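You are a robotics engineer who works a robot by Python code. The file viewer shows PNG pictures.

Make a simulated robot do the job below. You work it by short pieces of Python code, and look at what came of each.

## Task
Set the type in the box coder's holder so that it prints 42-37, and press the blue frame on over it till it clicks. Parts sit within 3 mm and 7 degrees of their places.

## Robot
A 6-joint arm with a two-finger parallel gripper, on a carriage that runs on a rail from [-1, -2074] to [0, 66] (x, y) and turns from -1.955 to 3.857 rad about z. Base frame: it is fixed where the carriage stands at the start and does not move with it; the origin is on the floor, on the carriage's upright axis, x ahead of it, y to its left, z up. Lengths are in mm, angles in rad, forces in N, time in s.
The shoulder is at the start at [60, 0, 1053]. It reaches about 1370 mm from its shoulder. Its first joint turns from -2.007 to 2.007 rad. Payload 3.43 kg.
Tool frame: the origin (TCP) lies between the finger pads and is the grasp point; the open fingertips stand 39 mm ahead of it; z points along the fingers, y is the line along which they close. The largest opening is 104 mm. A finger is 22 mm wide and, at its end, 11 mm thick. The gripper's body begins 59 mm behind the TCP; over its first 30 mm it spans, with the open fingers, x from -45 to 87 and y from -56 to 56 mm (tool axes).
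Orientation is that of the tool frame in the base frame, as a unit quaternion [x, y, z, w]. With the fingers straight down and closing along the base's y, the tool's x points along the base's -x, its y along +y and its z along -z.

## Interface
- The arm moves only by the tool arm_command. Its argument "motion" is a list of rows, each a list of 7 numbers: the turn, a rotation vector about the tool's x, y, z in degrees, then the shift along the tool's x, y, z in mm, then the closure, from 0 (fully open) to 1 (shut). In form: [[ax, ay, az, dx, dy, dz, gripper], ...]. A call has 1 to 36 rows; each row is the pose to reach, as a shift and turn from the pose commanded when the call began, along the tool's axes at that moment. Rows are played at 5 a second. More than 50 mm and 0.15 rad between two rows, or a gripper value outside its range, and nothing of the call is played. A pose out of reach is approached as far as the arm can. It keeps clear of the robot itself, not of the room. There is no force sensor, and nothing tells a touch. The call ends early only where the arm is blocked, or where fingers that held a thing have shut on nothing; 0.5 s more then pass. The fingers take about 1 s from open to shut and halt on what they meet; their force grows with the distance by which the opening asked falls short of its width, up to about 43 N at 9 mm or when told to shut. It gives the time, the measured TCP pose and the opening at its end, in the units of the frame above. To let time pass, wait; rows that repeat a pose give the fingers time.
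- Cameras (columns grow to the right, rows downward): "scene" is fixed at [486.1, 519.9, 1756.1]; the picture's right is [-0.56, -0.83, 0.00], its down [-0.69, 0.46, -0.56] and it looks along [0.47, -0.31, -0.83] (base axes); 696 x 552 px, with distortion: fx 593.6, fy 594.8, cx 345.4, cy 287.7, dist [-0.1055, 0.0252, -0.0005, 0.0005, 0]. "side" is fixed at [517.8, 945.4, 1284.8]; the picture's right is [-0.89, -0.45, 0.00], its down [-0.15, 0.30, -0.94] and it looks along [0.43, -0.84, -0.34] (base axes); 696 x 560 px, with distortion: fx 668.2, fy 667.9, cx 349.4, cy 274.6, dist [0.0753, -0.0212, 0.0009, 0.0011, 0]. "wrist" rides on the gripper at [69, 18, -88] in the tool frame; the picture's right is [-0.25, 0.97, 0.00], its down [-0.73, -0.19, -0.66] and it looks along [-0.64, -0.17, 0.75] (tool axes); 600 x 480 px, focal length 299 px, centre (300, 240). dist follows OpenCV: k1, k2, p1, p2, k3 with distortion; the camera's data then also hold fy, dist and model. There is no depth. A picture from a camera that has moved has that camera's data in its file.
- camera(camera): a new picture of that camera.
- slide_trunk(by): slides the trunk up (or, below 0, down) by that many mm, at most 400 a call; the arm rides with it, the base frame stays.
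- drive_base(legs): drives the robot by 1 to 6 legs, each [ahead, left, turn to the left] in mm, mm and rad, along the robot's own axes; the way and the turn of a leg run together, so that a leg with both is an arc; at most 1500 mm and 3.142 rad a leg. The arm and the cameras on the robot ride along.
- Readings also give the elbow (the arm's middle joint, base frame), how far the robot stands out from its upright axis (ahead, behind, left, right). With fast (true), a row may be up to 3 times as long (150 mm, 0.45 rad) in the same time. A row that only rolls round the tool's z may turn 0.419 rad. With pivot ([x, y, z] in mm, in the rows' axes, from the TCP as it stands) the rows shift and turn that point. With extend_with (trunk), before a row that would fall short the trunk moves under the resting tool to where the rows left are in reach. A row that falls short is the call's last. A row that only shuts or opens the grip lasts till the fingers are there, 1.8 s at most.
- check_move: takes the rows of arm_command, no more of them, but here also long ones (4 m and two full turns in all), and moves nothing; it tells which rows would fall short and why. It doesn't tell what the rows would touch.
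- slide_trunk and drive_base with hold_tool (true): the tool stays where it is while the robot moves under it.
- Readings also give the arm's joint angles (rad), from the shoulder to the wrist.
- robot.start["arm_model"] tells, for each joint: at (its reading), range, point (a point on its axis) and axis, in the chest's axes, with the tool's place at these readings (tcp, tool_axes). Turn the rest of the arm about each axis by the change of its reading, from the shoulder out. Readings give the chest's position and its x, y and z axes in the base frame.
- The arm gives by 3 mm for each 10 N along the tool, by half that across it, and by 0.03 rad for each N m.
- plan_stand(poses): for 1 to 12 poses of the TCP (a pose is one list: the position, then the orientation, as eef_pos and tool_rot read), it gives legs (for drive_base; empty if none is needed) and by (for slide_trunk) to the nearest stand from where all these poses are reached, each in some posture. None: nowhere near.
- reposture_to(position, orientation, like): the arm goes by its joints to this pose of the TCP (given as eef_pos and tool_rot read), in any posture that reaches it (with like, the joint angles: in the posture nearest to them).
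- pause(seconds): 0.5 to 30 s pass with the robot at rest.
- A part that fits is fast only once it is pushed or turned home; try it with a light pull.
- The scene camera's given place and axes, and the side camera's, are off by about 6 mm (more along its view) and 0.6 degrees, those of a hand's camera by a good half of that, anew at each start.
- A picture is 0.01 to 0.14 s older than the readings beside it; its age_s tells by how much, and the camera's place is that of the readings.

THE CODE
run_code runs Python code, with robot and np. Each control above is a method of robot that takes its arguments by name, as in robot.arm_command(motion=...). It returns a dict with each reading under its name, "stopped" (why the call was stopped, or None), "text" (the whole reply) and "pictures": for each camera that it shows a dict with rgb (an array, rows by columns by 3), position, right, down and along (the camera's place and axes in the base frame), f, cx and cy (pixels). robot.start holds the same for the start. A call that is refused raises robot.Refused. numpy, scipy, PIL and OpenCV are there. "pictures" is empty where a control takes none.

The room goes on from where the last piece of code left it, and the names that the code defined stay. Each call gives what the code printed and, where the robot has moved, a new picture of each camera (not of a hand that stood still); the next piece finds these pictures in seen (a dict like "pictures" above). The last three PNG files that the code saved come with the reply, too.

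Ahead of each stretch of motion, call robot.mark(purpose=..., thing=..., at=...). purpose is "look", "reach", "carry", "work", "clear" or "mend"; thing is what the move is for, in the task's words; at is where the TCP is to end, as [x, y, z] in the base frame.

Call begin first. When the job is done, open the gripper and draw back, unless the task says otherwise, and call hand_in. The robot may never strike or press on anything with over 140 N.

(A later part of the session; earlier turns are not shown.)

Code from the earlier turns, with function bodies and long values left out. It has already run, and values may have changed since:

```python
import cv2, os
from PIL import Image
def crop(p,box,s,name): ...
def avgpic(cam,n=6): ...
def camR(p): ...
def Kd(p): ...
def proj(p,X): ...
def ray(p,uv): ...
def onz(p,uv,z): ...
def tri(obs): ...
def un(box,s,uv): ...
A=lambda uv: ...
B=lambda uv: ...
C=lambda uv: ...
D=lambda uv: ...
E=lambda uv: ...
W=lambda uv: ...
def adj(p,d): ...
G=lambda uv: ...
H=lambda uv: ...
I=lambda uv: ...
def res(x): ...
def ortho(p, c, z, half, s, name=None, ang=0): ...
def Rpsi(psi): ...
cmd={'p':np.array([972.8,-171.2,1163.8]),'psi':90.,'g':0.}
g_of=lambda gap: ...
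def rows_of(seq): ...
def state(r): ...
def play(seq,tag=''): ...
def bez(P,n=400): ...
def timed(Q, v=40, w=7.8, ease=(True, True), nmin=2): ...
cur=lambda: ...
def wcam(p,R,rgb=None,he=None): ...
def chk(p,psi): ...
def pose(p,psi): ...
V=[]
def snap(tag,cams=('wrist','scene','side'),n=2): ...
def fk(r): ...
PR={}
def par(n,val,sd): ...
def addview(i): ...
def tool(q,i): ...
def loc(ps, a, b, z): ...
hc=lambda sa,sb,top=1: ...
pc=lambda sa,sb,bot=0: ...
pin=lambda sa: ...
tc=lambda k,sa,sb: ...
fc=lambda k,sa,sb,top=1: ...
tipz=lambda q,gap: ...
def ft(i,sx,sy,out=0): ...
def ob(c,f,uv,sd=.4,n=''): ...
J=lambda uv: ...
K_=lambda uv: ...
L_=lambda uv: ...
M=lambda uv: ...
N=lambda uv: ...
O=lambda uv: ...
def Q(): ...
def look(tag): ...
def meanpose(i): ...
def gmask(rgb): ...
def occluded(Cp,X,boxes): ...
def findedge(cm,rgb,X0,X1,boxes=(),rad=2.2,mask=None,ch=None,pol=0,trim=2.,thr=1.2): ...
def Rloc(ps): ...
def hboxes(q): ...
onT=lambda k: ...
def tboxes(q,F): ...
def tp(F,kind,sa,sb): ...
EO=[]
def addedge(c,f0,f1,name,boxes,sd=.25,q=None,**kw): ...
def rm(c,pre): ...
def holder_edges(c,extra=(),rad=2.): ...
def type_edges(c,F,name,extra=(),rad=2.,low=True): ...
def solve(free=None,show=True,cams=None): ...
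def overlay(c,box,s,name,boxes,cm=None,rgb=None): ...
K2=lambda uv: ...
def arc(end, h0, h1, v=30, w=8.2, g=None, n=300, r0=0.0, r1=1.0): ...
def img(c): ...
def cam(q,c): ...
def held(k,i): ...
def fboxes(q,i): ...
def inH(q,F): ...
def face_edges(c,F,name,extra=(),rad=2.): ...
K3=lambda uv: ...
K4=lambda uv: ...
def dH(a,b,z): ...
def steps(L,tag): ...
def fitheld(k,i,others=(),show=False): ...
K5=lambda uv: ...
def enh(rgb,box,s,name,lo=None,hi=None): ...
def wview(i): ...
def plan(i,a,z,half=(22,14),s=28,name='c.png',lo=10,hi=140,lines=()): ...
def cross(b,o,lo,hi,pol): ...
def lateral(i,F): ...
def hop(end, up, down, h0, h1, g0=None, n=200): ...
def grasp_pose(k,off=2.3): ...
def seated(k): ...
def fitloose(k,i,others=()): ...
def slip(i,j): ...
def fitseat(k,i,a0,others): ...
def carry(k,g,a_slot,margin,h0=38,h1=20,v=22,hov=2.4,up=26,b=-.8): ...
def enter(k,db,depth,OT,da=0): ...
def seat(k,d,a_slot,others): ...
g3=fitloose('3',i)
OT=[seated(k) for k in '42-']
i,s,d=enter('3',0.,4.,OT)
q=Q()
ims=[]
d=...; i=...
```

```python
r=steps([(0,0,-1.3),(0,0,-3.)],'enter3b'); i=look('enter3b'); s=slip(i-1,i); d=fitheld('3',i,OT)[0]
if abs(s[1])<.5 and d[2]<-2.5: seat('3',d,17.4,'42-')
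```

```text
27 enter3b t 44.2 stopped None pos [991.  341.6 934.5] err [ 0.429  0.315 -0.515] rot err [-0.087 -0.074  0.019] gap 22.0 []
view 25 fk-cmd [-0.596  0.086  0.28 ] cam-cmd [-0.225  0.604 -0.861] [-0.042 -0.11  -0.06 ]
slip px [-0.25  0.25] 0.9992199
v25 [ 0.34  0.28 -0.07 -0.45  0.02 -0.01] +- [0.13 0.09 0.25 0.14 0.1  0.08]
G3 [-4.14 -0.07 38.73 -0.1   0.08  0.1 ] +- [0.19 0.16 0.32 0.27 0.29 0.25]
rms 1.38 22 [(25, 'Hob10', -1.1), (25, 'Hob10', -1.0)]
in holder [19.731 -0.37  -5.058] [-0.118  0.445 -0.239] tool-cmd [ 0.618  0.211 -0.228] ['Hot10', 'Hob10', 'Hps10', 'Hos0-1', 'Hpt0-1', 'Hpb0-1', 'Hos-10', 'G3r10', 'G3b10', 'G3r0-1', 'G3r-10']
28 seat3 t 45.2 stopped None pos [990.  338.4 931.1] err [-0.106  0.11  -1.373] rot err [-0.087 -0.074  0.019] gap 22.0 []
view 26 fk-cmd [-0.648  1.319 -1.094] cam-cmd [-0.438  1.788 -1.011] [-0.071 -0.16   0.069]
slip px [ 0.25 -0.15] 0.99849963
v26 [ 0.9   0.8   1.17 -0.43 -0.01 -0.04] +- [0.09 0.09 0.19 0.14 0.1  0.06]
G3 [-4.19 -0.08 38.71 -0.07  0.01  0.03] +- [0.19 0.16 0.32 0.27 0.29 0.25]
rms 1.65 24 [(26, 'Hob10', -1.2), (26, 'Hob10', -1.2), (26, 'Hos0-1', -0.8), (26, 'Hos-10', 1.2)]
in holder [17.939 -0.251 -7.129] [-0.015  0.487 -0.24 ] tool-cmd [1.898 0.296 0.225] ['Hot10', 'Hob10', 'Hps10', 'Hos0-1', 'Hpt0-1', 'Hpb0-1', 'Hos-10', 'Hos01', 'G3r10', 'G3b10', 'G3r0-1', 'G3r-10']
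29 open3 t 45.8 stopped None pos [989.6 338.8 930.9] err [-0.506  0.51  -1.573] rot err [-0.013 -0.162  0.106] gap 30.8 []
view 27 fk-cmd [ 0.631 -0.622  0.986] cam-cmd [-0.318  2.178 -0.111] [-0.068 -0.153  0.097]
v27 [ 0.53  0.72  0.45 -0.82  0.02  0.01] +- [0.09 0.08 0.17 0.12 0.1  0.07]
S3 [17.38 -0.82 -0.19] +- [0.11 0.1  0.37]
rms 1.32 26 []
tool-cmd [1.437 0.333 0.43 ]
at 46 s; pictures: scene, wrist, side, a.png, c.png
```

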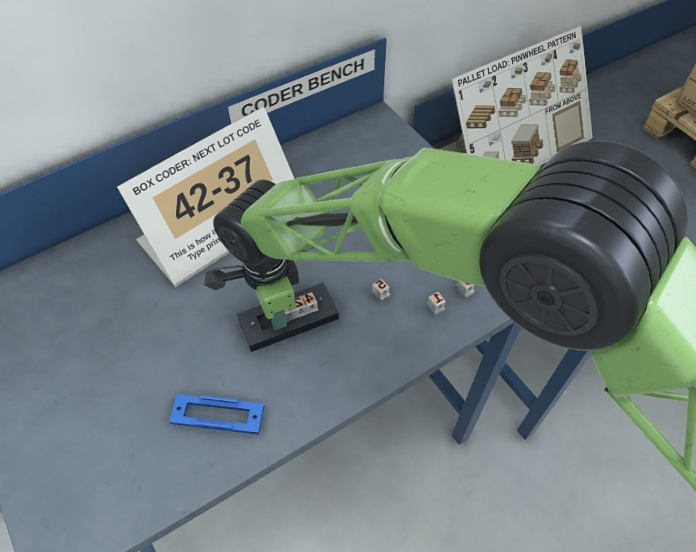

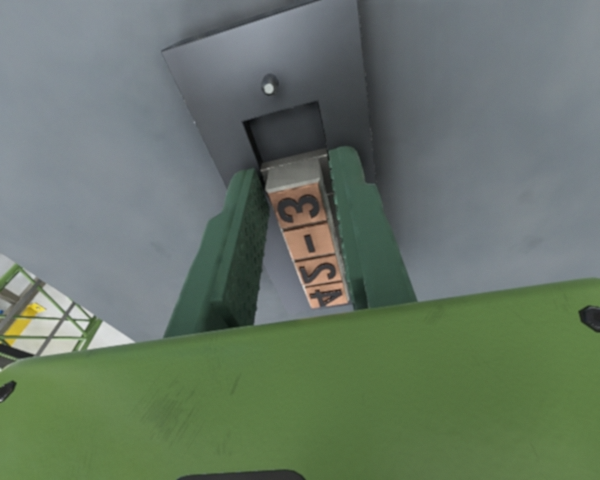

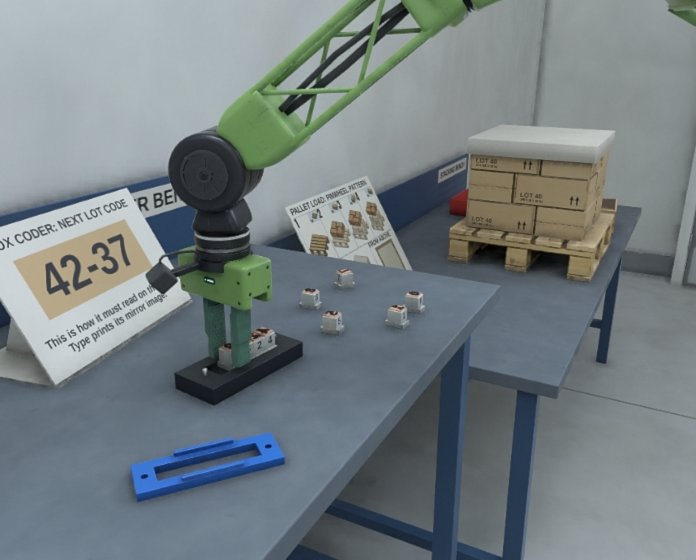

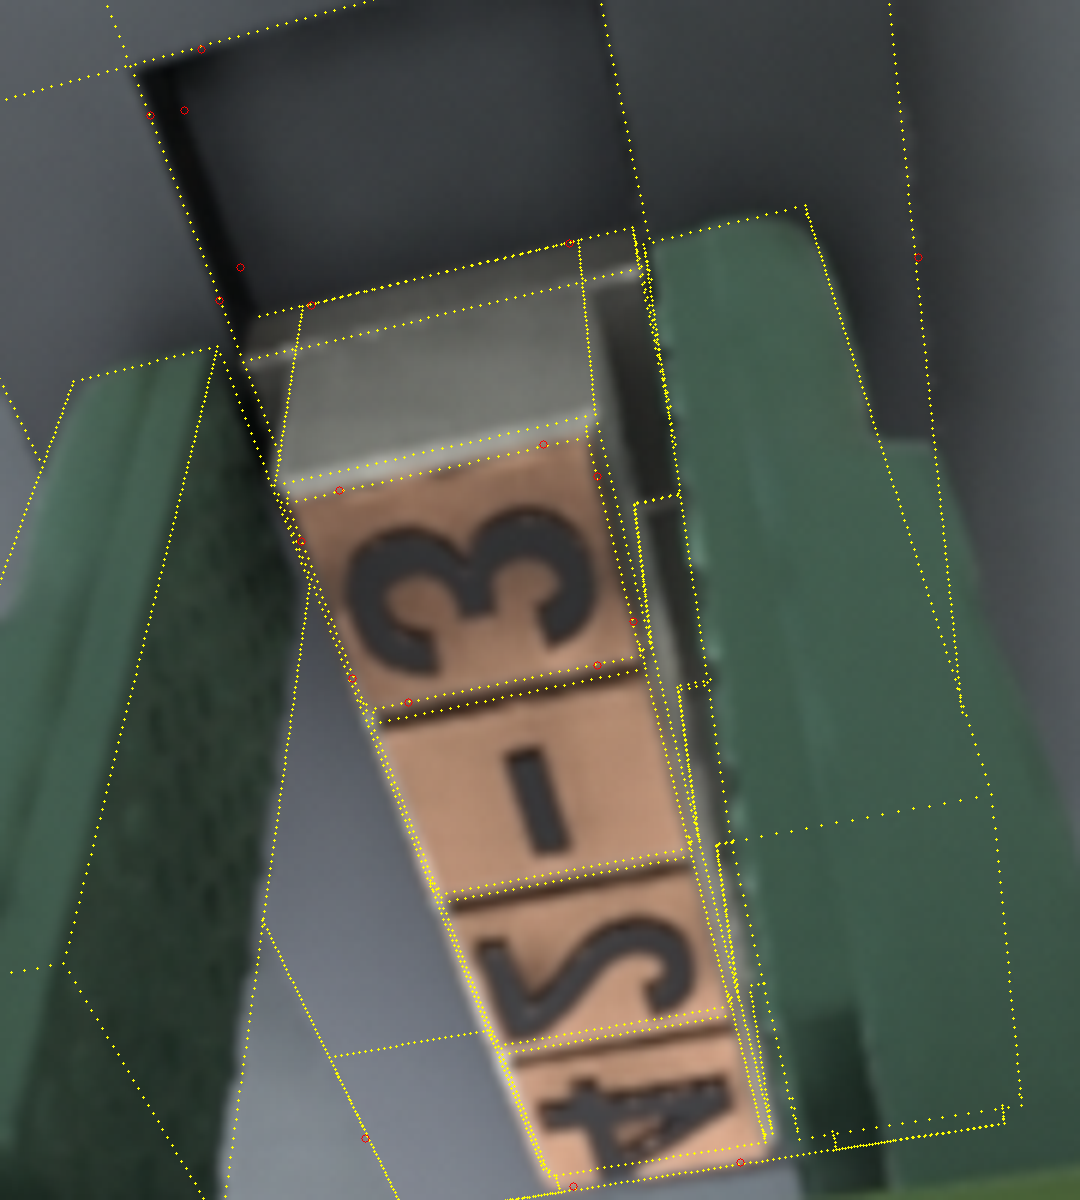

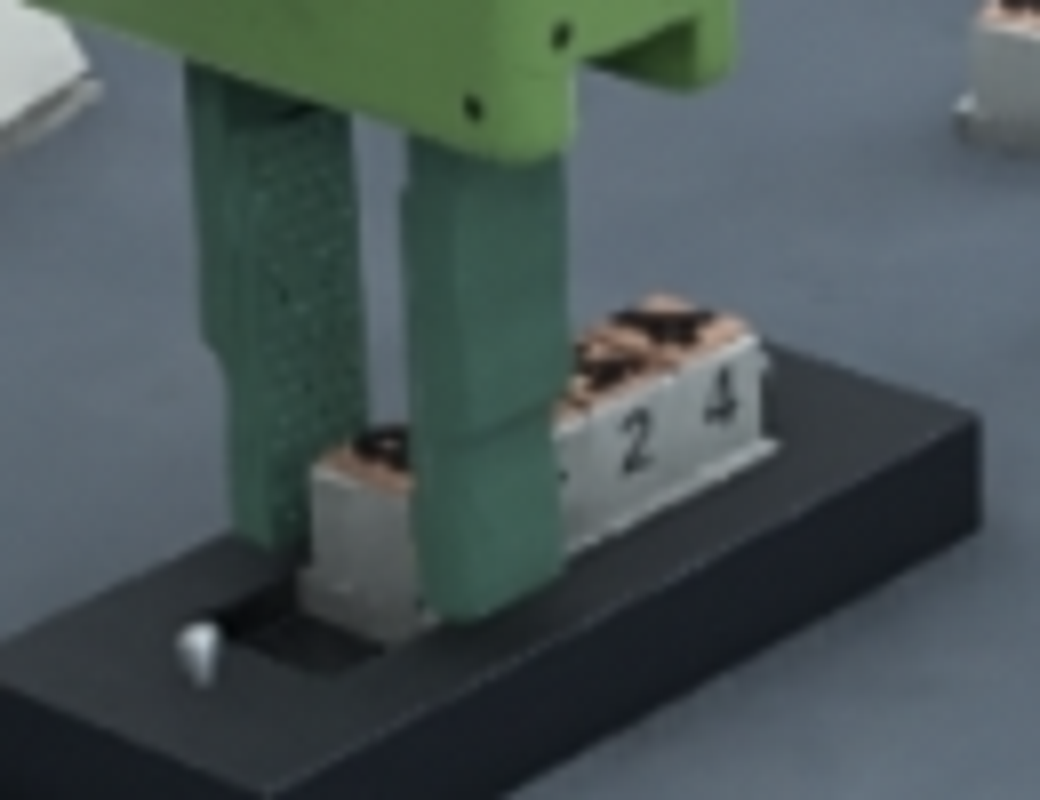

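```python
EO[:]=[o for o in EO if not(isinstance(o[0],int) and o[0]>=23 and o[4] in('Hob10','Hos-10','Hot10','Hos10')) and not(o[0]==10 and o[4].startswith('Hp')) and not (o[4][0]=='G' and o[4].endswith('r-10'))]
ob(23,pin(1),un((190,60),5,(417,158)),.3,'pin1'); ob(24,pin(1),un((190,60),5,(413,167)),.3,'pin1')
for i in range(23,28): PR['v%d'%i][0][3:]=0
solve(['v%d'%i for i in range(23,28)],show=False)
for it in range(2):
    for i,ks in ((15,'42'),(21,'42-'),(27,'2-3')):
        q=Q(); ex=fboxes(q,i)+[b for o in ks for b in tboxes(q,seated(o))]
        for k in ks[:-1]:
            type_edges(i,seated(k),'S'+k,ex,low=False,rad=1.6); rm(i,'S'+k+'r10')
            if k!='4':
                rm(i,'S'+k+'r-10'); F=seated(k); addedge(i,tp(F,'r',-1,-1),tp(F,'r',-1,1),'S'+k+'r-10',[],ch=(1,0,-1),pol=-1,rad=2.2,sd=.4)
    solve(show=it and ['scene','side','he','zt','H','Hd','Td','Tr','S4','S2','S-','S3','T7','v27','v21'])
q=Q(); zr=q['Tr'][2]-q['Hd'][5]
Image.fromarray(np.hstack([plan(i,-10,zr,half=(16,46),s=11,lo=10,hi=220) for i in (9,15,21,27)])).save('a.png')
im=plan(27,40,0,half=(20,26),s=18,name='b.png'); os.remove('c.png')
```

```text
scene [ 3.73 -0.7   0.21  0.21 -0.02  0.9 ] +- [1.96 1.73 1.82 0.1  0.12 0.08]
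side [-2.41 -5.49  4.24 -0.16  0.46  0.24] +- [2.02 1.05 1.92 0.08 0.12 0.1 ]
he [-4.49 -0.   -2.3   0.27  0.27 -0.22] +- [0.2  0.15 0.43 0.05 0.07 0.06]
zt [880.05] +- [0.43]
H [987.07 317.85  -9.1 ] +- [0.12 0.15 0.06]
Hd [159.44  67.77  21.38 101.33  31.04   8.82  61.     8.08] +- [0.22 0.11 0.16 0.18 0.07 0.11 0.12 0.21]
Td [19.65 22.   26.   30.48  7.14] +- [0.19 5.   5.   0.1  0.31]
T7 [1015.01  -17.5    56.78] +- [0.35 0.33 0.77]
Tr [18.51 20.53 27.79] +- [0.05 0.04 0.16]
S4 [-41.86  -0.61   0.19] +- [0.18 0.08 0.27]
S2 [-21.89  -0.8   -0.  ] +- [0.18 0.07 0.29]
v21 [ 0.53 -0.66 -0.37 -0.02  0.01 -0.01] +- [0.12 0.14 0.17 0.08 0.09 0.06]
S- [-2.23 -0.72 -0.02] +- [0.15 0.08 0.3 ]
v27 [ 0.16  0.34 -0.24 -0.02  0.03 -0.06] +- [0.13 0.16 0.18 0.09 0.09 0.06]
S3 [17.56 -0.69 -0.18] +- [0.15 0.09 0.34]
rms 0.89 900 [('side', 'Hpb01', -1.3), ('side', 'Hpb01', -1.3), (1, 'Hpt10', 0.7), (1, 'Hpt10', 0.7), (1, 'Hpb10', -1.1), (1, 'Hpb10', -1.1), (2, 'Hps01', -1.0), (2, 'Hps01', -1.0), (3, 'Hpt10', 0.8), (3, 'Hpb10', -1.2), (3, 'Hpb10', -1.3), (3, 'Hps01', -1.2), (3, 'Hps01', -1.2), (23, 'Hos0-1', -0.8), (5, 'T3r-10', -0.8)]
at 46 s; pictures: a.png, b.png
```

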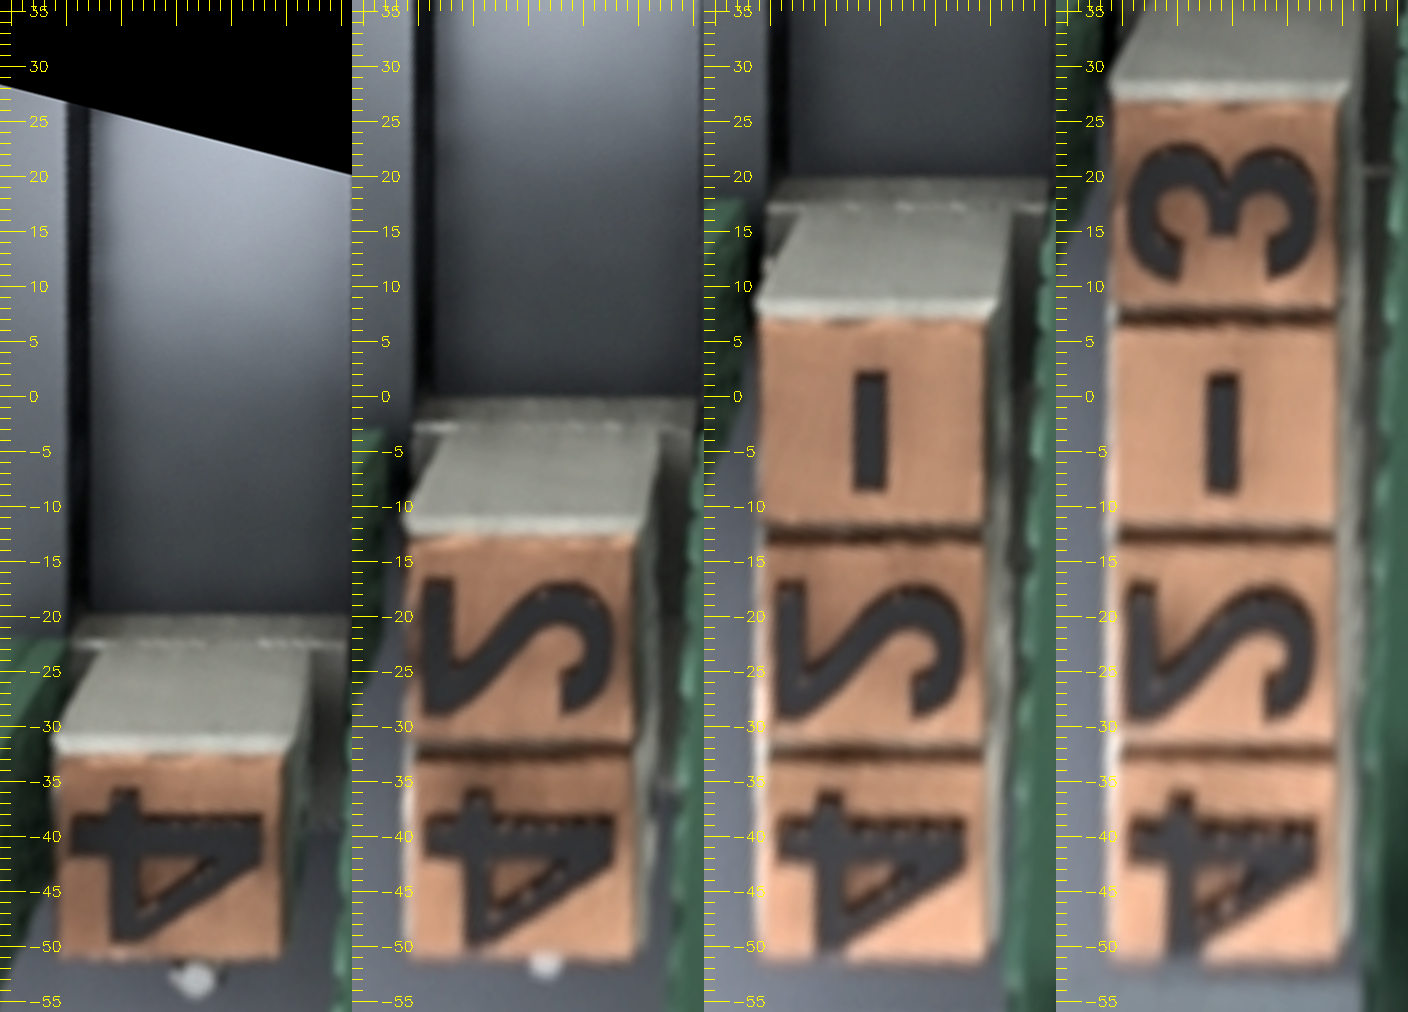

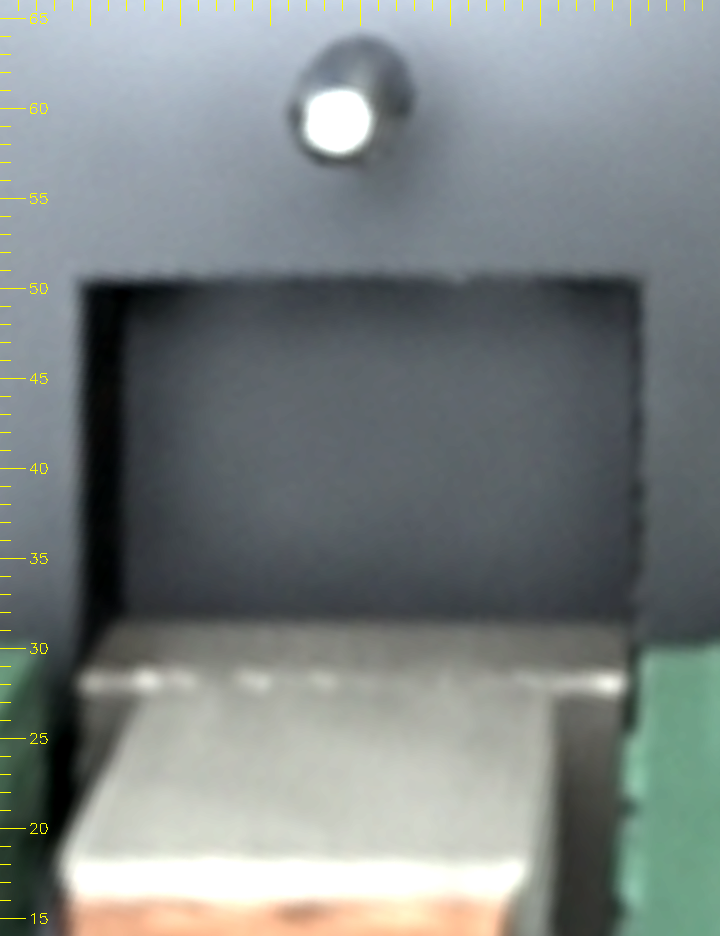

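```python
_he=holder_edges
def holder_edges(c,extra=(),rad=2.):
    _he(c,extra,rad); EO[:]=[o for o in EO if not(o[0]==c and o[4] in('Hpb0-1','Hob10'))]
EO[:]=[o for o in EO if o[4]!='Hpb0-1']
solve(show=['he','zt','H','Hd','Td','Tr','S4','S2','S-','S3','T7'])
e=grasp_pose('7',1.9); e[2]+=.8; robot.mark(purpose='reach',thing='type 7',at=[*map(float,e[:3])])
seq=timed(hop(e,24,24,44,60),v=40,w=8.3); print([s[0].round().tolist() for s in seq])
r=play(seq,'at7'); i=look('at7'); g7=fitloose('7',i)
q=Q(); ortho(wview(i),q['T7'],q['zt'][0]+q['Tr'][2],16,20,'b.png',q['T7'][2]);
```

```text
he [-4.47 -0.21 -2.09  0.18  0.26 -0.24] +- [0.2  0.15 0.43 0.05 0.07 0.06]
zt [880.08] +- [0.43]
H [987.06 317.88  -9.1 ] +- [0.12 0.15 0.06]
Hd [159.69  67.85  20.99 101.14  31.19   7.4   60.96   8.22] +- [0.22 0.11 0.15 0.17 0.07 0.15 0.12 0.21]
Td [19.83 22.   26.   30.4   6.82] +- [0.18 5.   5.   0.1  0.31]
T7 [1015.01  -17.48   56.8 ] +- [0.35 0.33 0.78]
Tr [18.45 20.46 27.35] +- [0.05 0.04 0.16]
S4 [-41.19  -0.47   0.17] +- [0.19 0.08 0.27]
S2 [-21.35  -0.66  -0.03] +- [0.18 0.07 0.28]
S- [-1.83 -0.58 -0.04] +- [0.15 0.08 0.31]
S3 [17.93 -0.57 -0.19] +- [0.15 0.09 0.34]
rms 0.81 858 [(2, 'Hps01', -0.8), (2, 'Hps01', -0.8), (3, 'Hps01', -0.9), (3, 'Hps01', -1.0), (5, 'T3r-10', -0.9), (17, 'Hos-10', -0.8)]
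[[990.0, 338.0, 946.0], [991.0, 328.0, 968.0], [993.0, 292.0, 980.0], [996.0, 254.0, 986.0], [998.0, 216.0, 989.0], [1001.0, 178.0, 990.0], [1003.0, 139.0, 989.0], [1006.0, 101.0, 987.0], [1008.0, 63.0, 983.0], [1011.0, 25.0, 975.0], [1013.0, -9.0, 959.0], [1013.0, -16.0, 934.0], [1013.0, -16.0, 921.0]]
30 at7 t 48.9 stopped None pos [1013.5  -16.4  921.1] err [0.076 0.042 0.222] rot err [-0.285 -0.154 -0.041] gap 41.7 []
view 28 fk-cmd [-0.241 -0.537  1.598] cam-cmd [-0.527  0.629  0.419] [-0.206 -0.052 -0.087]
v28 [-0.85  0.4  -0.12 -0.03  0.04  0.  ] +- [0.16 0.17 0.27 0.09 0.1  0.1 ]
T7 [1015.05  -17.5    56.76] +- [0.11 0.11 0.31]
rms 0.81 872 [(2, 'Hps01', -0.8), (2, 'Hps01', -0.8), (3, 'Hps01', -0.9), (3, 'Hps01', -1.0), (5, 'T3r-10', -0.9), (17, 'Hos-10', -0.8)]
in tool [-2.918  0.265 41.652] [-0.19   0.201 -0.079] ['T7r10', 'T7b10', 'T7r0-1', 'T7f0-1', 'T7r-10', 'T7r01', 'T7b01']
at 49 s; pictures: scene, wrist, side, a.png, b.png
```

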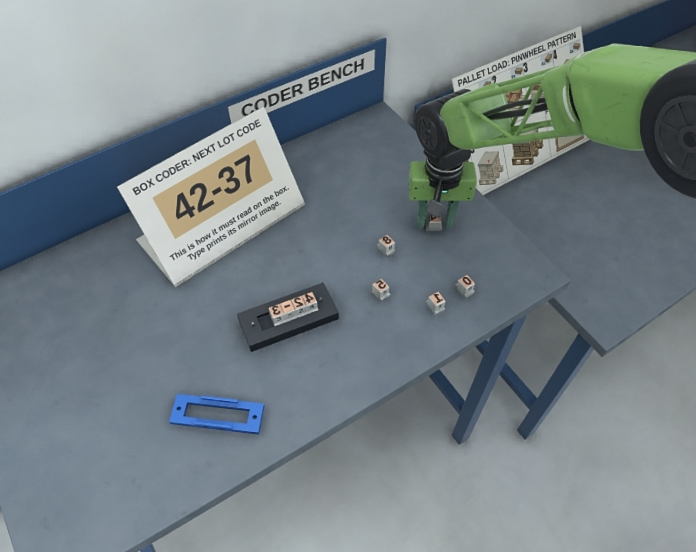

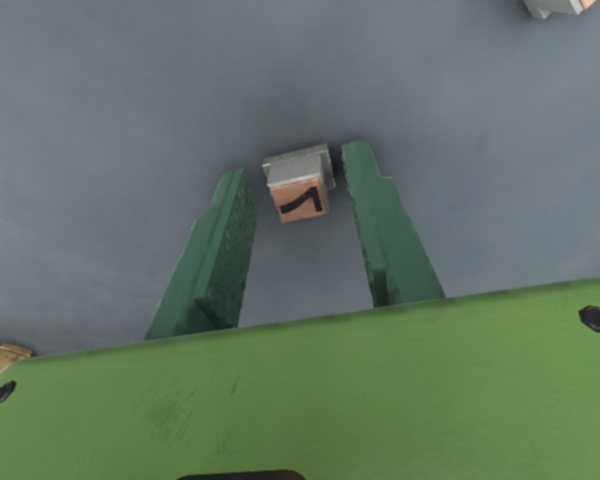

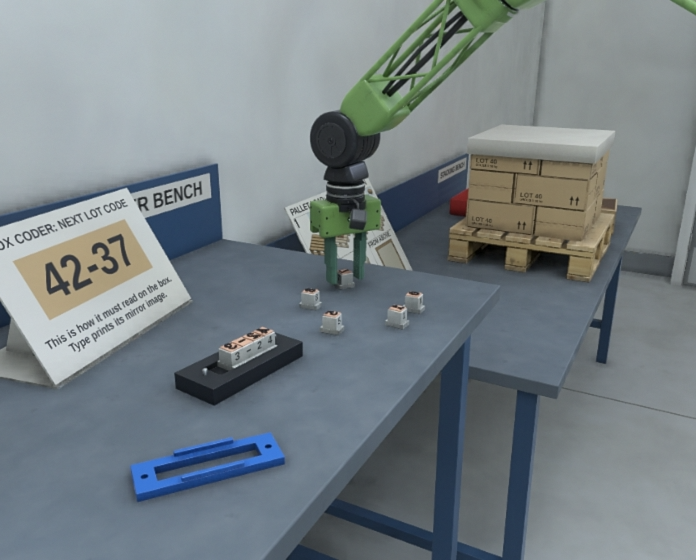

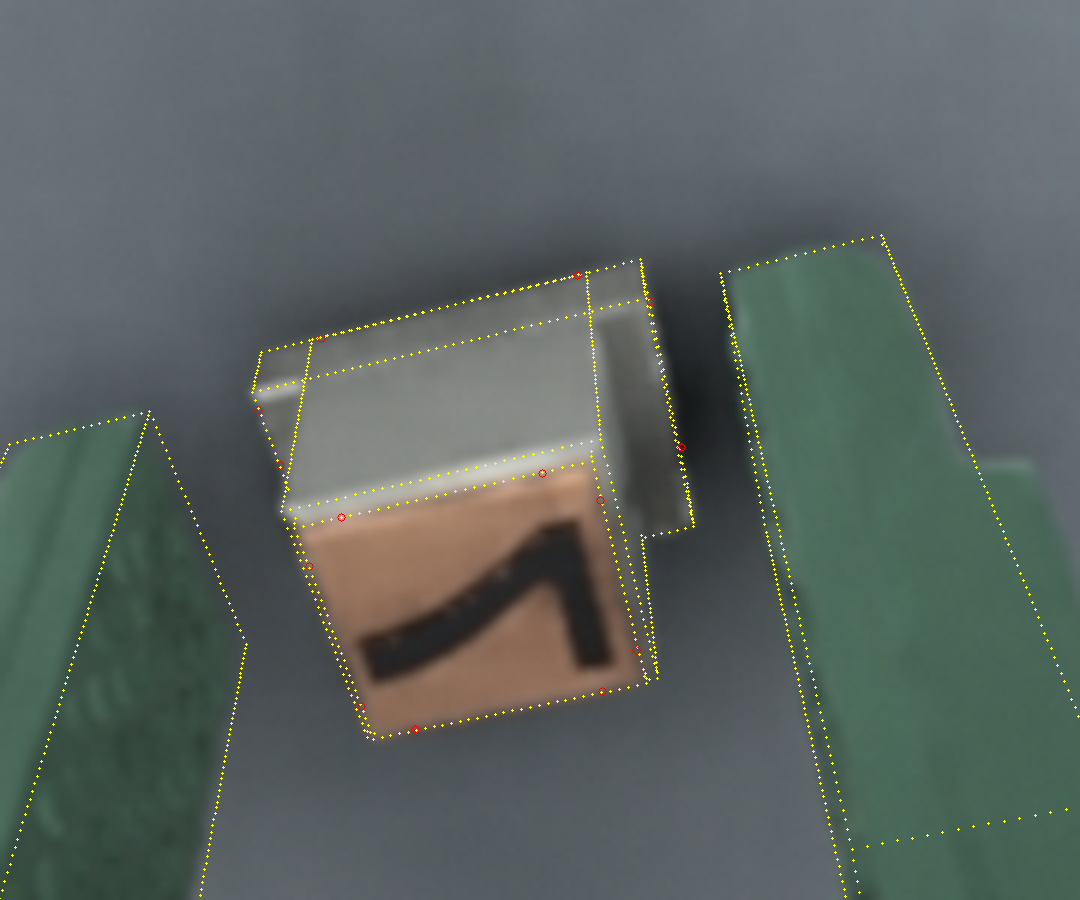

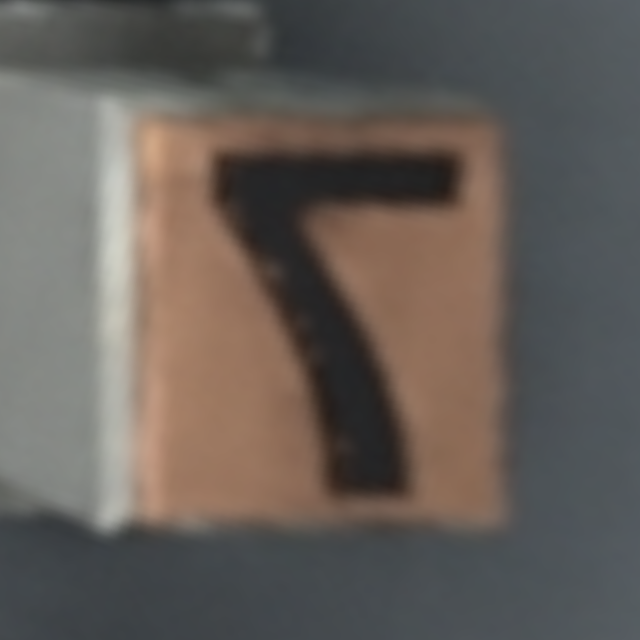

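```python
OT=[seated(k) for k in '42-3']; k='7'; g=g7
r=play([(cmd['p'],cmd['psi'],1.)],'close7'); assert 19<r['finger_gap']<24
q=Q(); zH=q['zt'][0]+q['Hd'][2]
robot.mark(purpose='carry',thing='type 7',at=[*map(float,loc(q['H'],39.2-g[0],0,zH+g[2]-7.3))])
tgt=loc(q['H'],39.4-g[0],-.6,zH+g[2]+2.6)
seq=timed(hop([*tgt,q['H'][2],1],26,34,56,34),v=36,w=8.3)
seq=seq[:-1]+[(tgt+[0,0,4],q['H'][2],1.),seq[-1]]
print([(Rloc(q['H']).T@(s[0]-loc(q['H'],-g[0],0,zH+g[2]))).round().tolist() for s in seq])
r=play(seq,'hover7'); i=look('hover7'); par('G7',[g[0],0,g[2],0,0,0],[.5,.3,.4,.3,1,.3])
d=fitheld('7',i,OT); lateral(i,held('7',i)); crop(V[i]['side'],(170,300,300,400),8,'b.png'); im=plan(i,52,0)
```

```text
31 close7 t 49.8 stopped None pos [1013.4  -16.4  921.1] err [-0.024  0.042  0.222] rot err [-0.285 -0.154 -0.041] gap 22.3 []
[[-329.0, 79.0, -10.0], [-325.0, 78.0, 14.0], [-296.0, 72.0, 31.0], [-263.0, 65.0, 40.0], [-230.0, 57.0, 46.0], [-196.0, 50.0, 50.0], [-162.0, 43.0, 53.0], [-128.0, 36.0, 55.0], [-94.0, 28.0, 56.0], [-60.0, 21.0, 56.0], [-26.0, 14.0, 54.0], [8.0, 6.0, 51.0], [39.0, -0.0, 39.0], [39.0, -1.0, 15.0], [39.0, -1.0, 7.0], [39.0, -1.0, 3.0]]
32 hover7 t 53.5 stopped None pos [993.1 360.  943.6] err [-0.055  0.243 -1.722] rot err [ 0.323 -0.026  0.012] gap 22.3 []
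view 29 fk-cmd [ 0.549 -0.714 -0.538] cam-cmd [-1.137  1.28  -0.481] [ 0.321 -0.124  0.069]
v29 [ 0.45 -0.16  0.2  -0.04 -0.    0.01] +- [0.12 0.1  0.24 0.1  0.1  0.07]
G7 [-2.61  0.03 40.81 -0.02  0.31  0.06] +- [0.23 0.17 0.47 0.27 0.32 0.26]
rms 1.0 16 []
in holder [40.03  -0.224  2.927] [-0.002 -0.591 -0.068] tool-cmd [ 0.121  0.31  -0.501] ['Hot10', 'Hps10', 'Hos0-1', 'Hos01', 'G7r10', 'G7b10', 'G7r0-1', 'G7r-10']
{'foot': (-15.28, 15.03, 'mid', -0.12)}
at 53 s; pictures: scene, wrist, side, a.png, b.png, c.png
```

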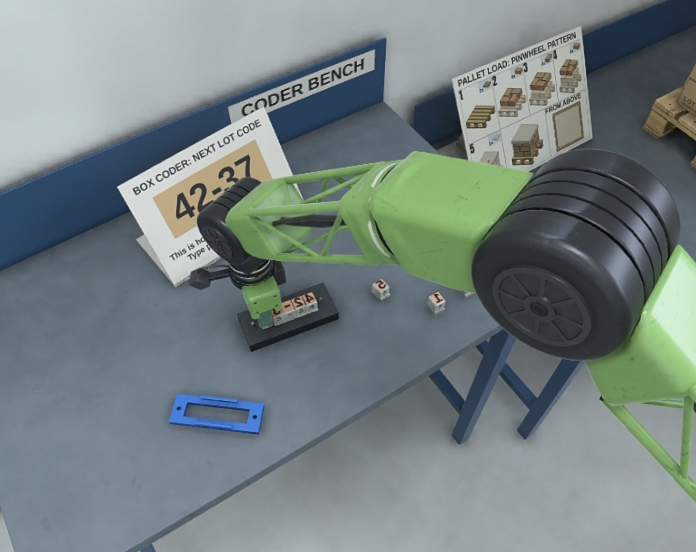

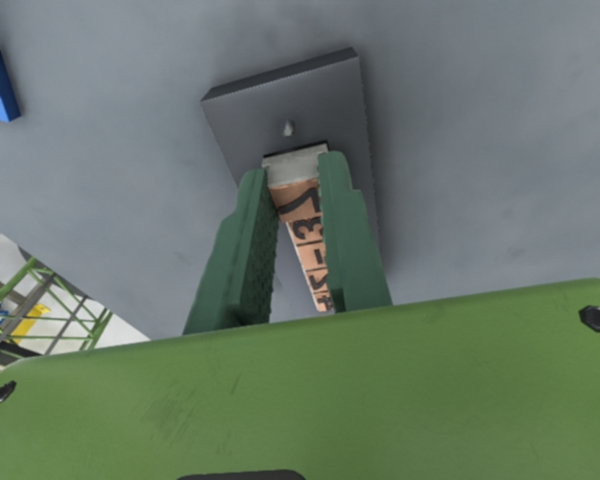

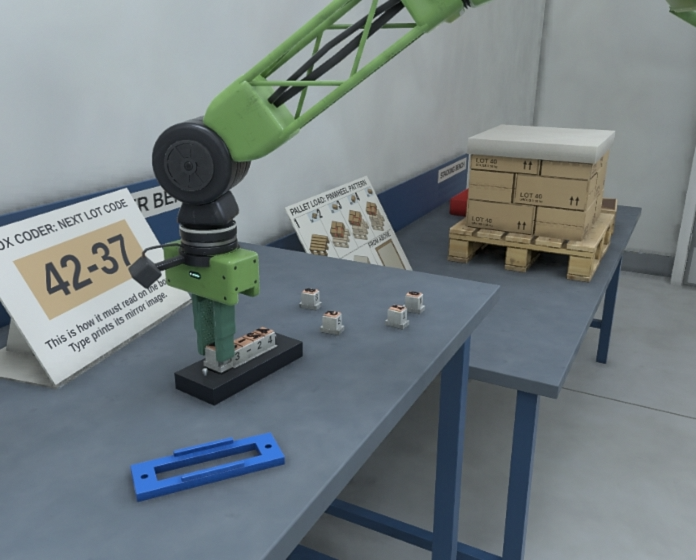

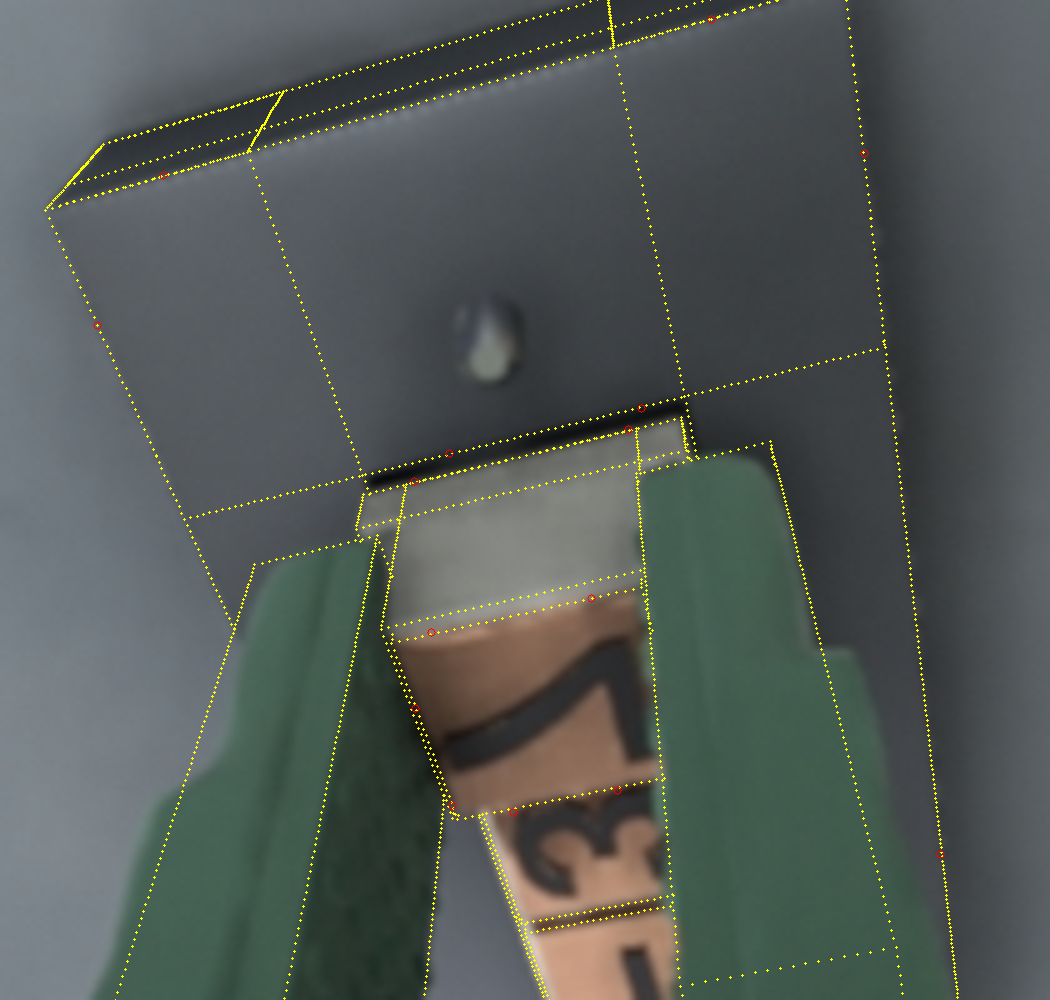

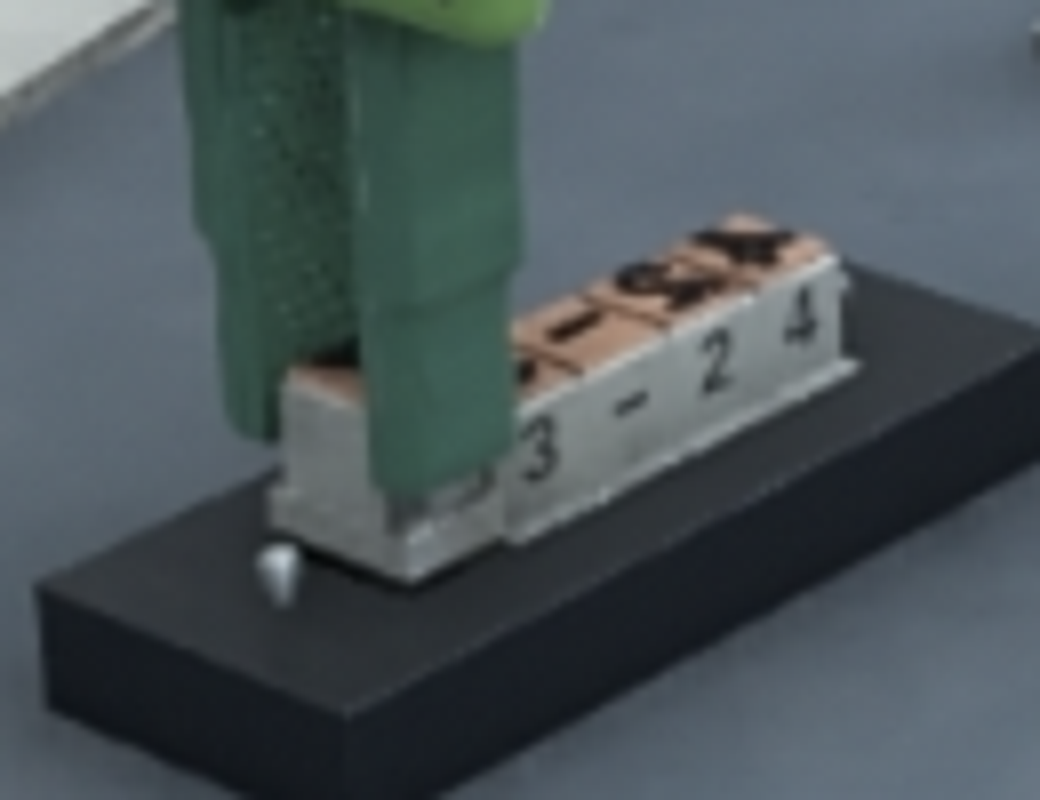

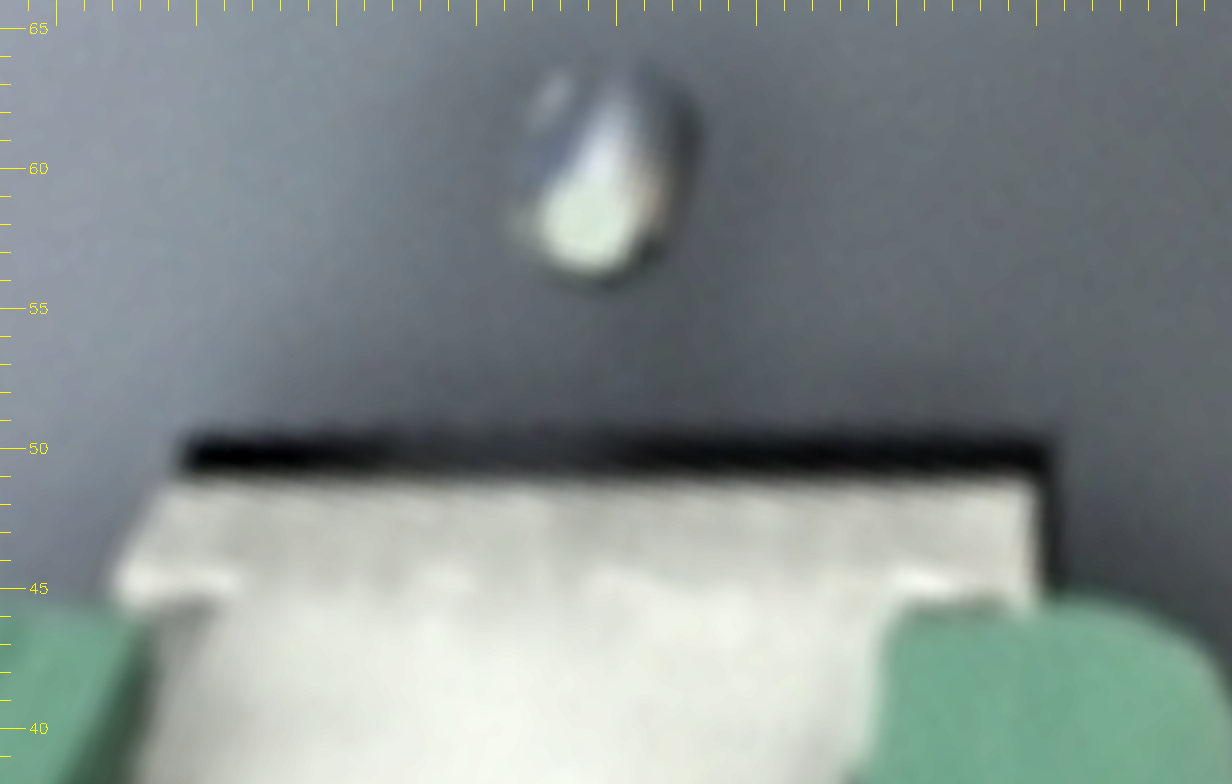

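```python
_te=type_edges
def type_edges(c,F,name,extra=(),rad=2.,low=True):
    _te(c,F,name,extra,rad,low)
    if name[0]=='G': rm(c,name+'r-10')
rm(29,'G7r-10')
r=steps([(-.4,-.05,-.8),(-.7,-.1,-1.6)],'centre7'); i=look('centre7')
d=fitheld('7',i,OT); lateral(i,held('7',i)); im=plan(i,52,0)
```

```text
33 centre7 t 54.1 stopped None pos [991.9 358.4 943.4] err [-1.045 -0.681 -0.322] rot err [ 0.323 -0.026  0.087] gap 22.3 []
view 30 fk-cmd [-1.186 -0.737 -1.208] cam-cmd [ 0.714  1.315 -1.744] [ 0.416 -0.04   0.043]
v30 [ 0.19 -0.26 -0.19  0.17 -0.04 -0.01] +- [0.12 0.09 0.22 0.1  0.1  0.08]
G7 [-2.86 -0.14 41.59 -0.13  0.48  0.12] +- [0.18 0.16 0.36 0.28 0.3  0.26]
rms 1.16 16 [(30, 'Hos0-1', 0.8)]
in holder [38.746 -1.021 -0.025] [-0.051 -0.97  -0.104] tool-cmd [-0.367 -0.167 -1.068] ['Hot10', 'Hps10', 'Hos0-1', 'Hos-10', 'Hos01', 'G7r10', 'G7b10', 'G7r0-1']
{'foot': (-16.09, 14.34, 'mid', -0.88)}
at 54 s; pictures: scene, wrist, side, a.png, c.png
```

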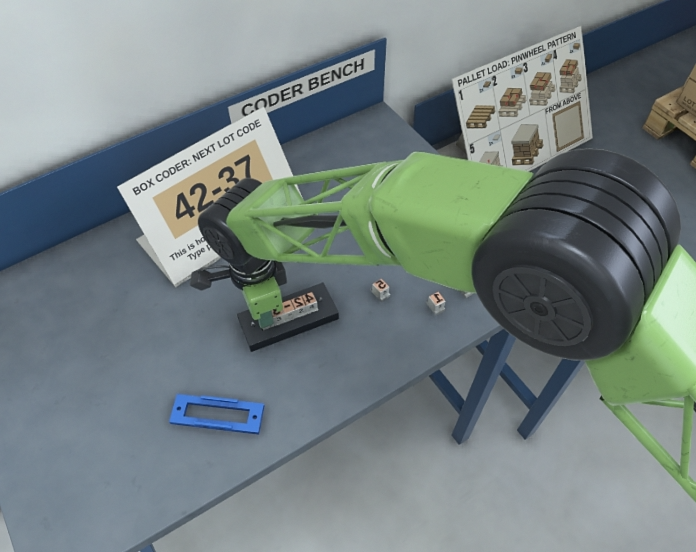

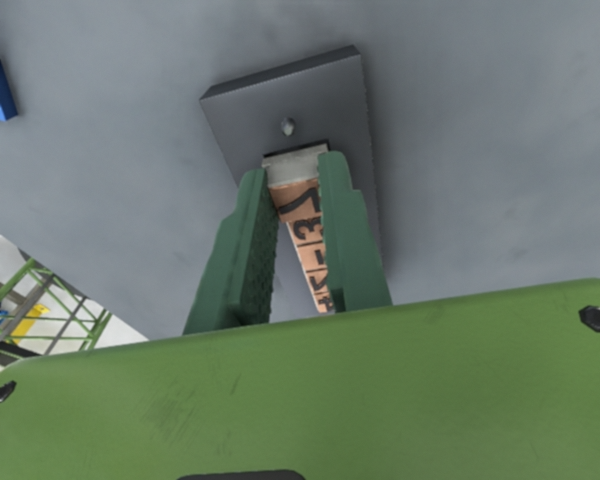

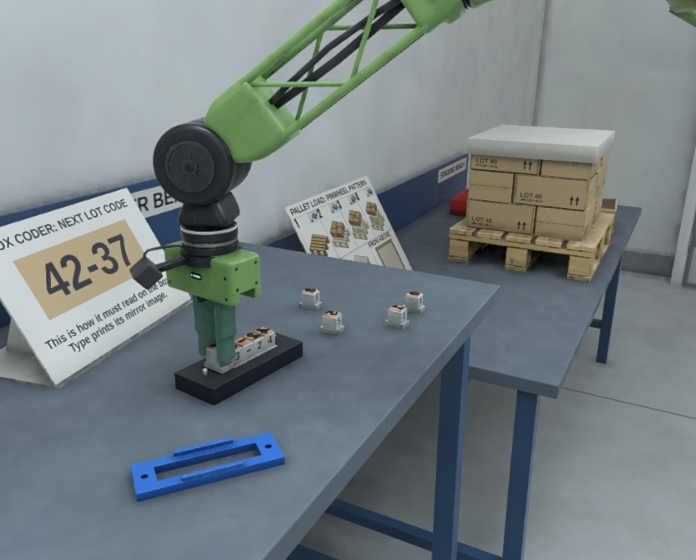

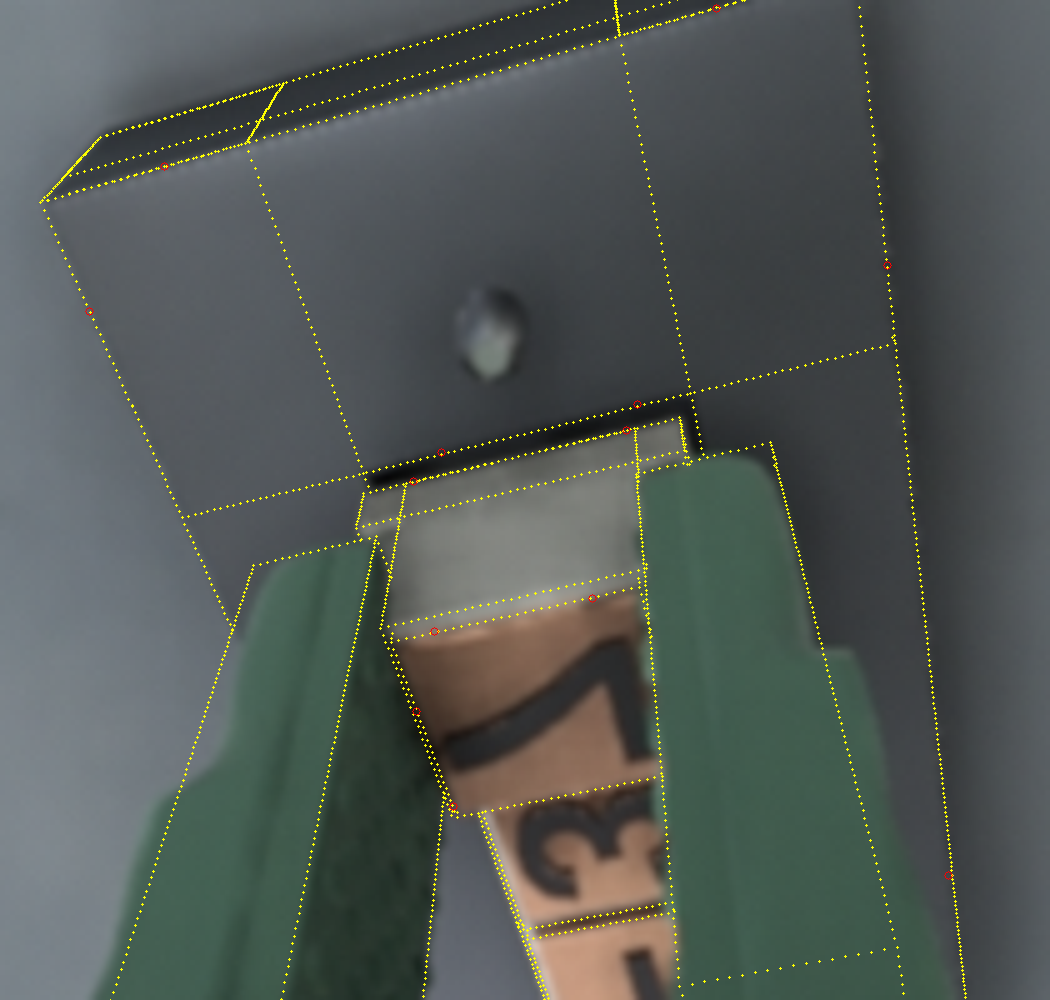

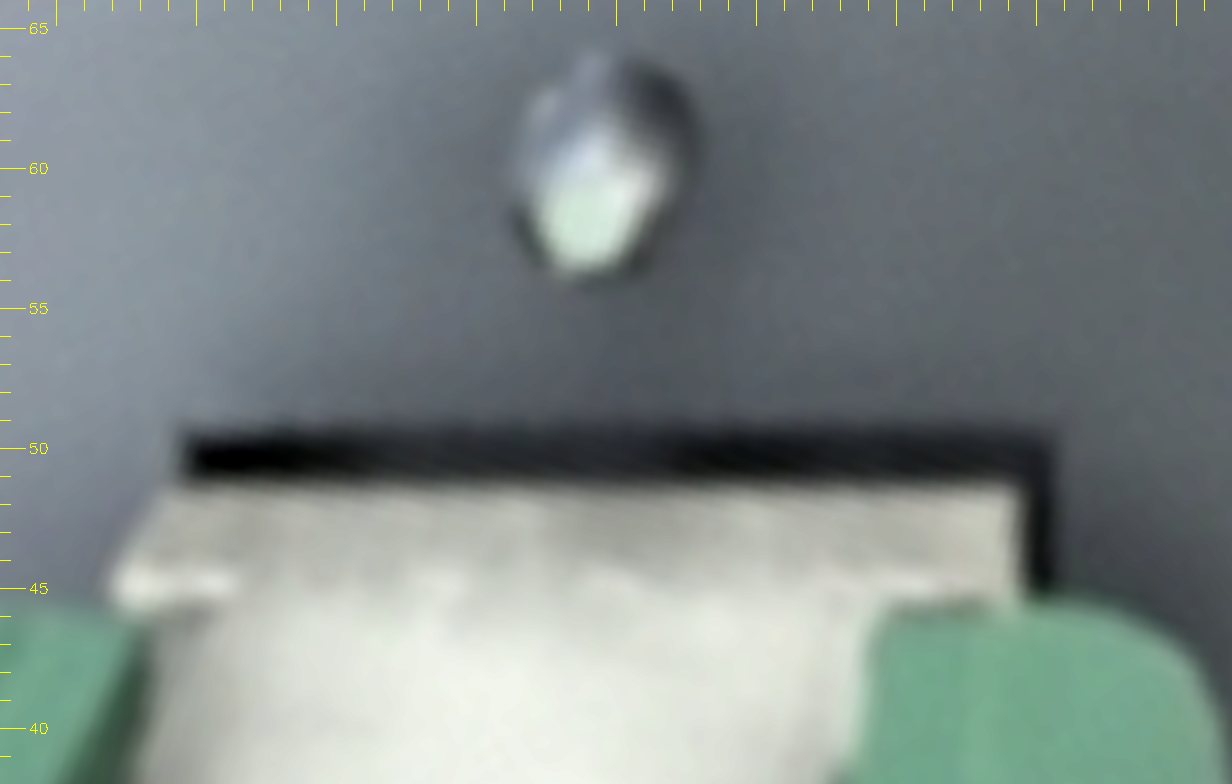

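```python
r=steps([(.1,.5,0)],'centre7b'); i=look('centre7b')
d=fitheld('7',i,OT); lateral(i,held('7',i)); im=plan(i,52,0); os.remove('a.png')
```

```text
34 centre7b t 54.6 stopped None pos [993.5 359.6 943.2] err [ 0.045  0.499 -0.522] rot err [ 0.323 -0.026  0.087] gap 22.3 []
view 31 fk-cmd [-0.214 -0.17  -0.832] cam-cmd [-0.154  2.063 -1.858] [ 0.26  -0.017  0.024]
v31 [ 0.12 -0.03 -0.12 -0.02  0.01 -0.03] +- [0.12 0.12 0.27 0.1  0.1  0.08]
G7 [-2.85 -0.15 41.58 -0.1   0.46  0.09] +- [0.18 0.16 0.36 0.28 0.29 0.26]
rms 2.56 14 [(31, 'Hps10', 1.9), (31, 'Hps10', 1.9)]
in holder [39.796 -0.364  0.084] [-0.072 -0.722 -0.086] tool-cmd [ 0.737 -0.007 -0.977] ['Hot10', 'Hps10', 'Hos0-1', 'Hos01', 'G7r10', 'G7b10', 'G7r0-1']
{'foot': (-15.34, 15.03, 'mid', -0.16)}
at 55 s; pictures: scene, wrist, side, c.png
```

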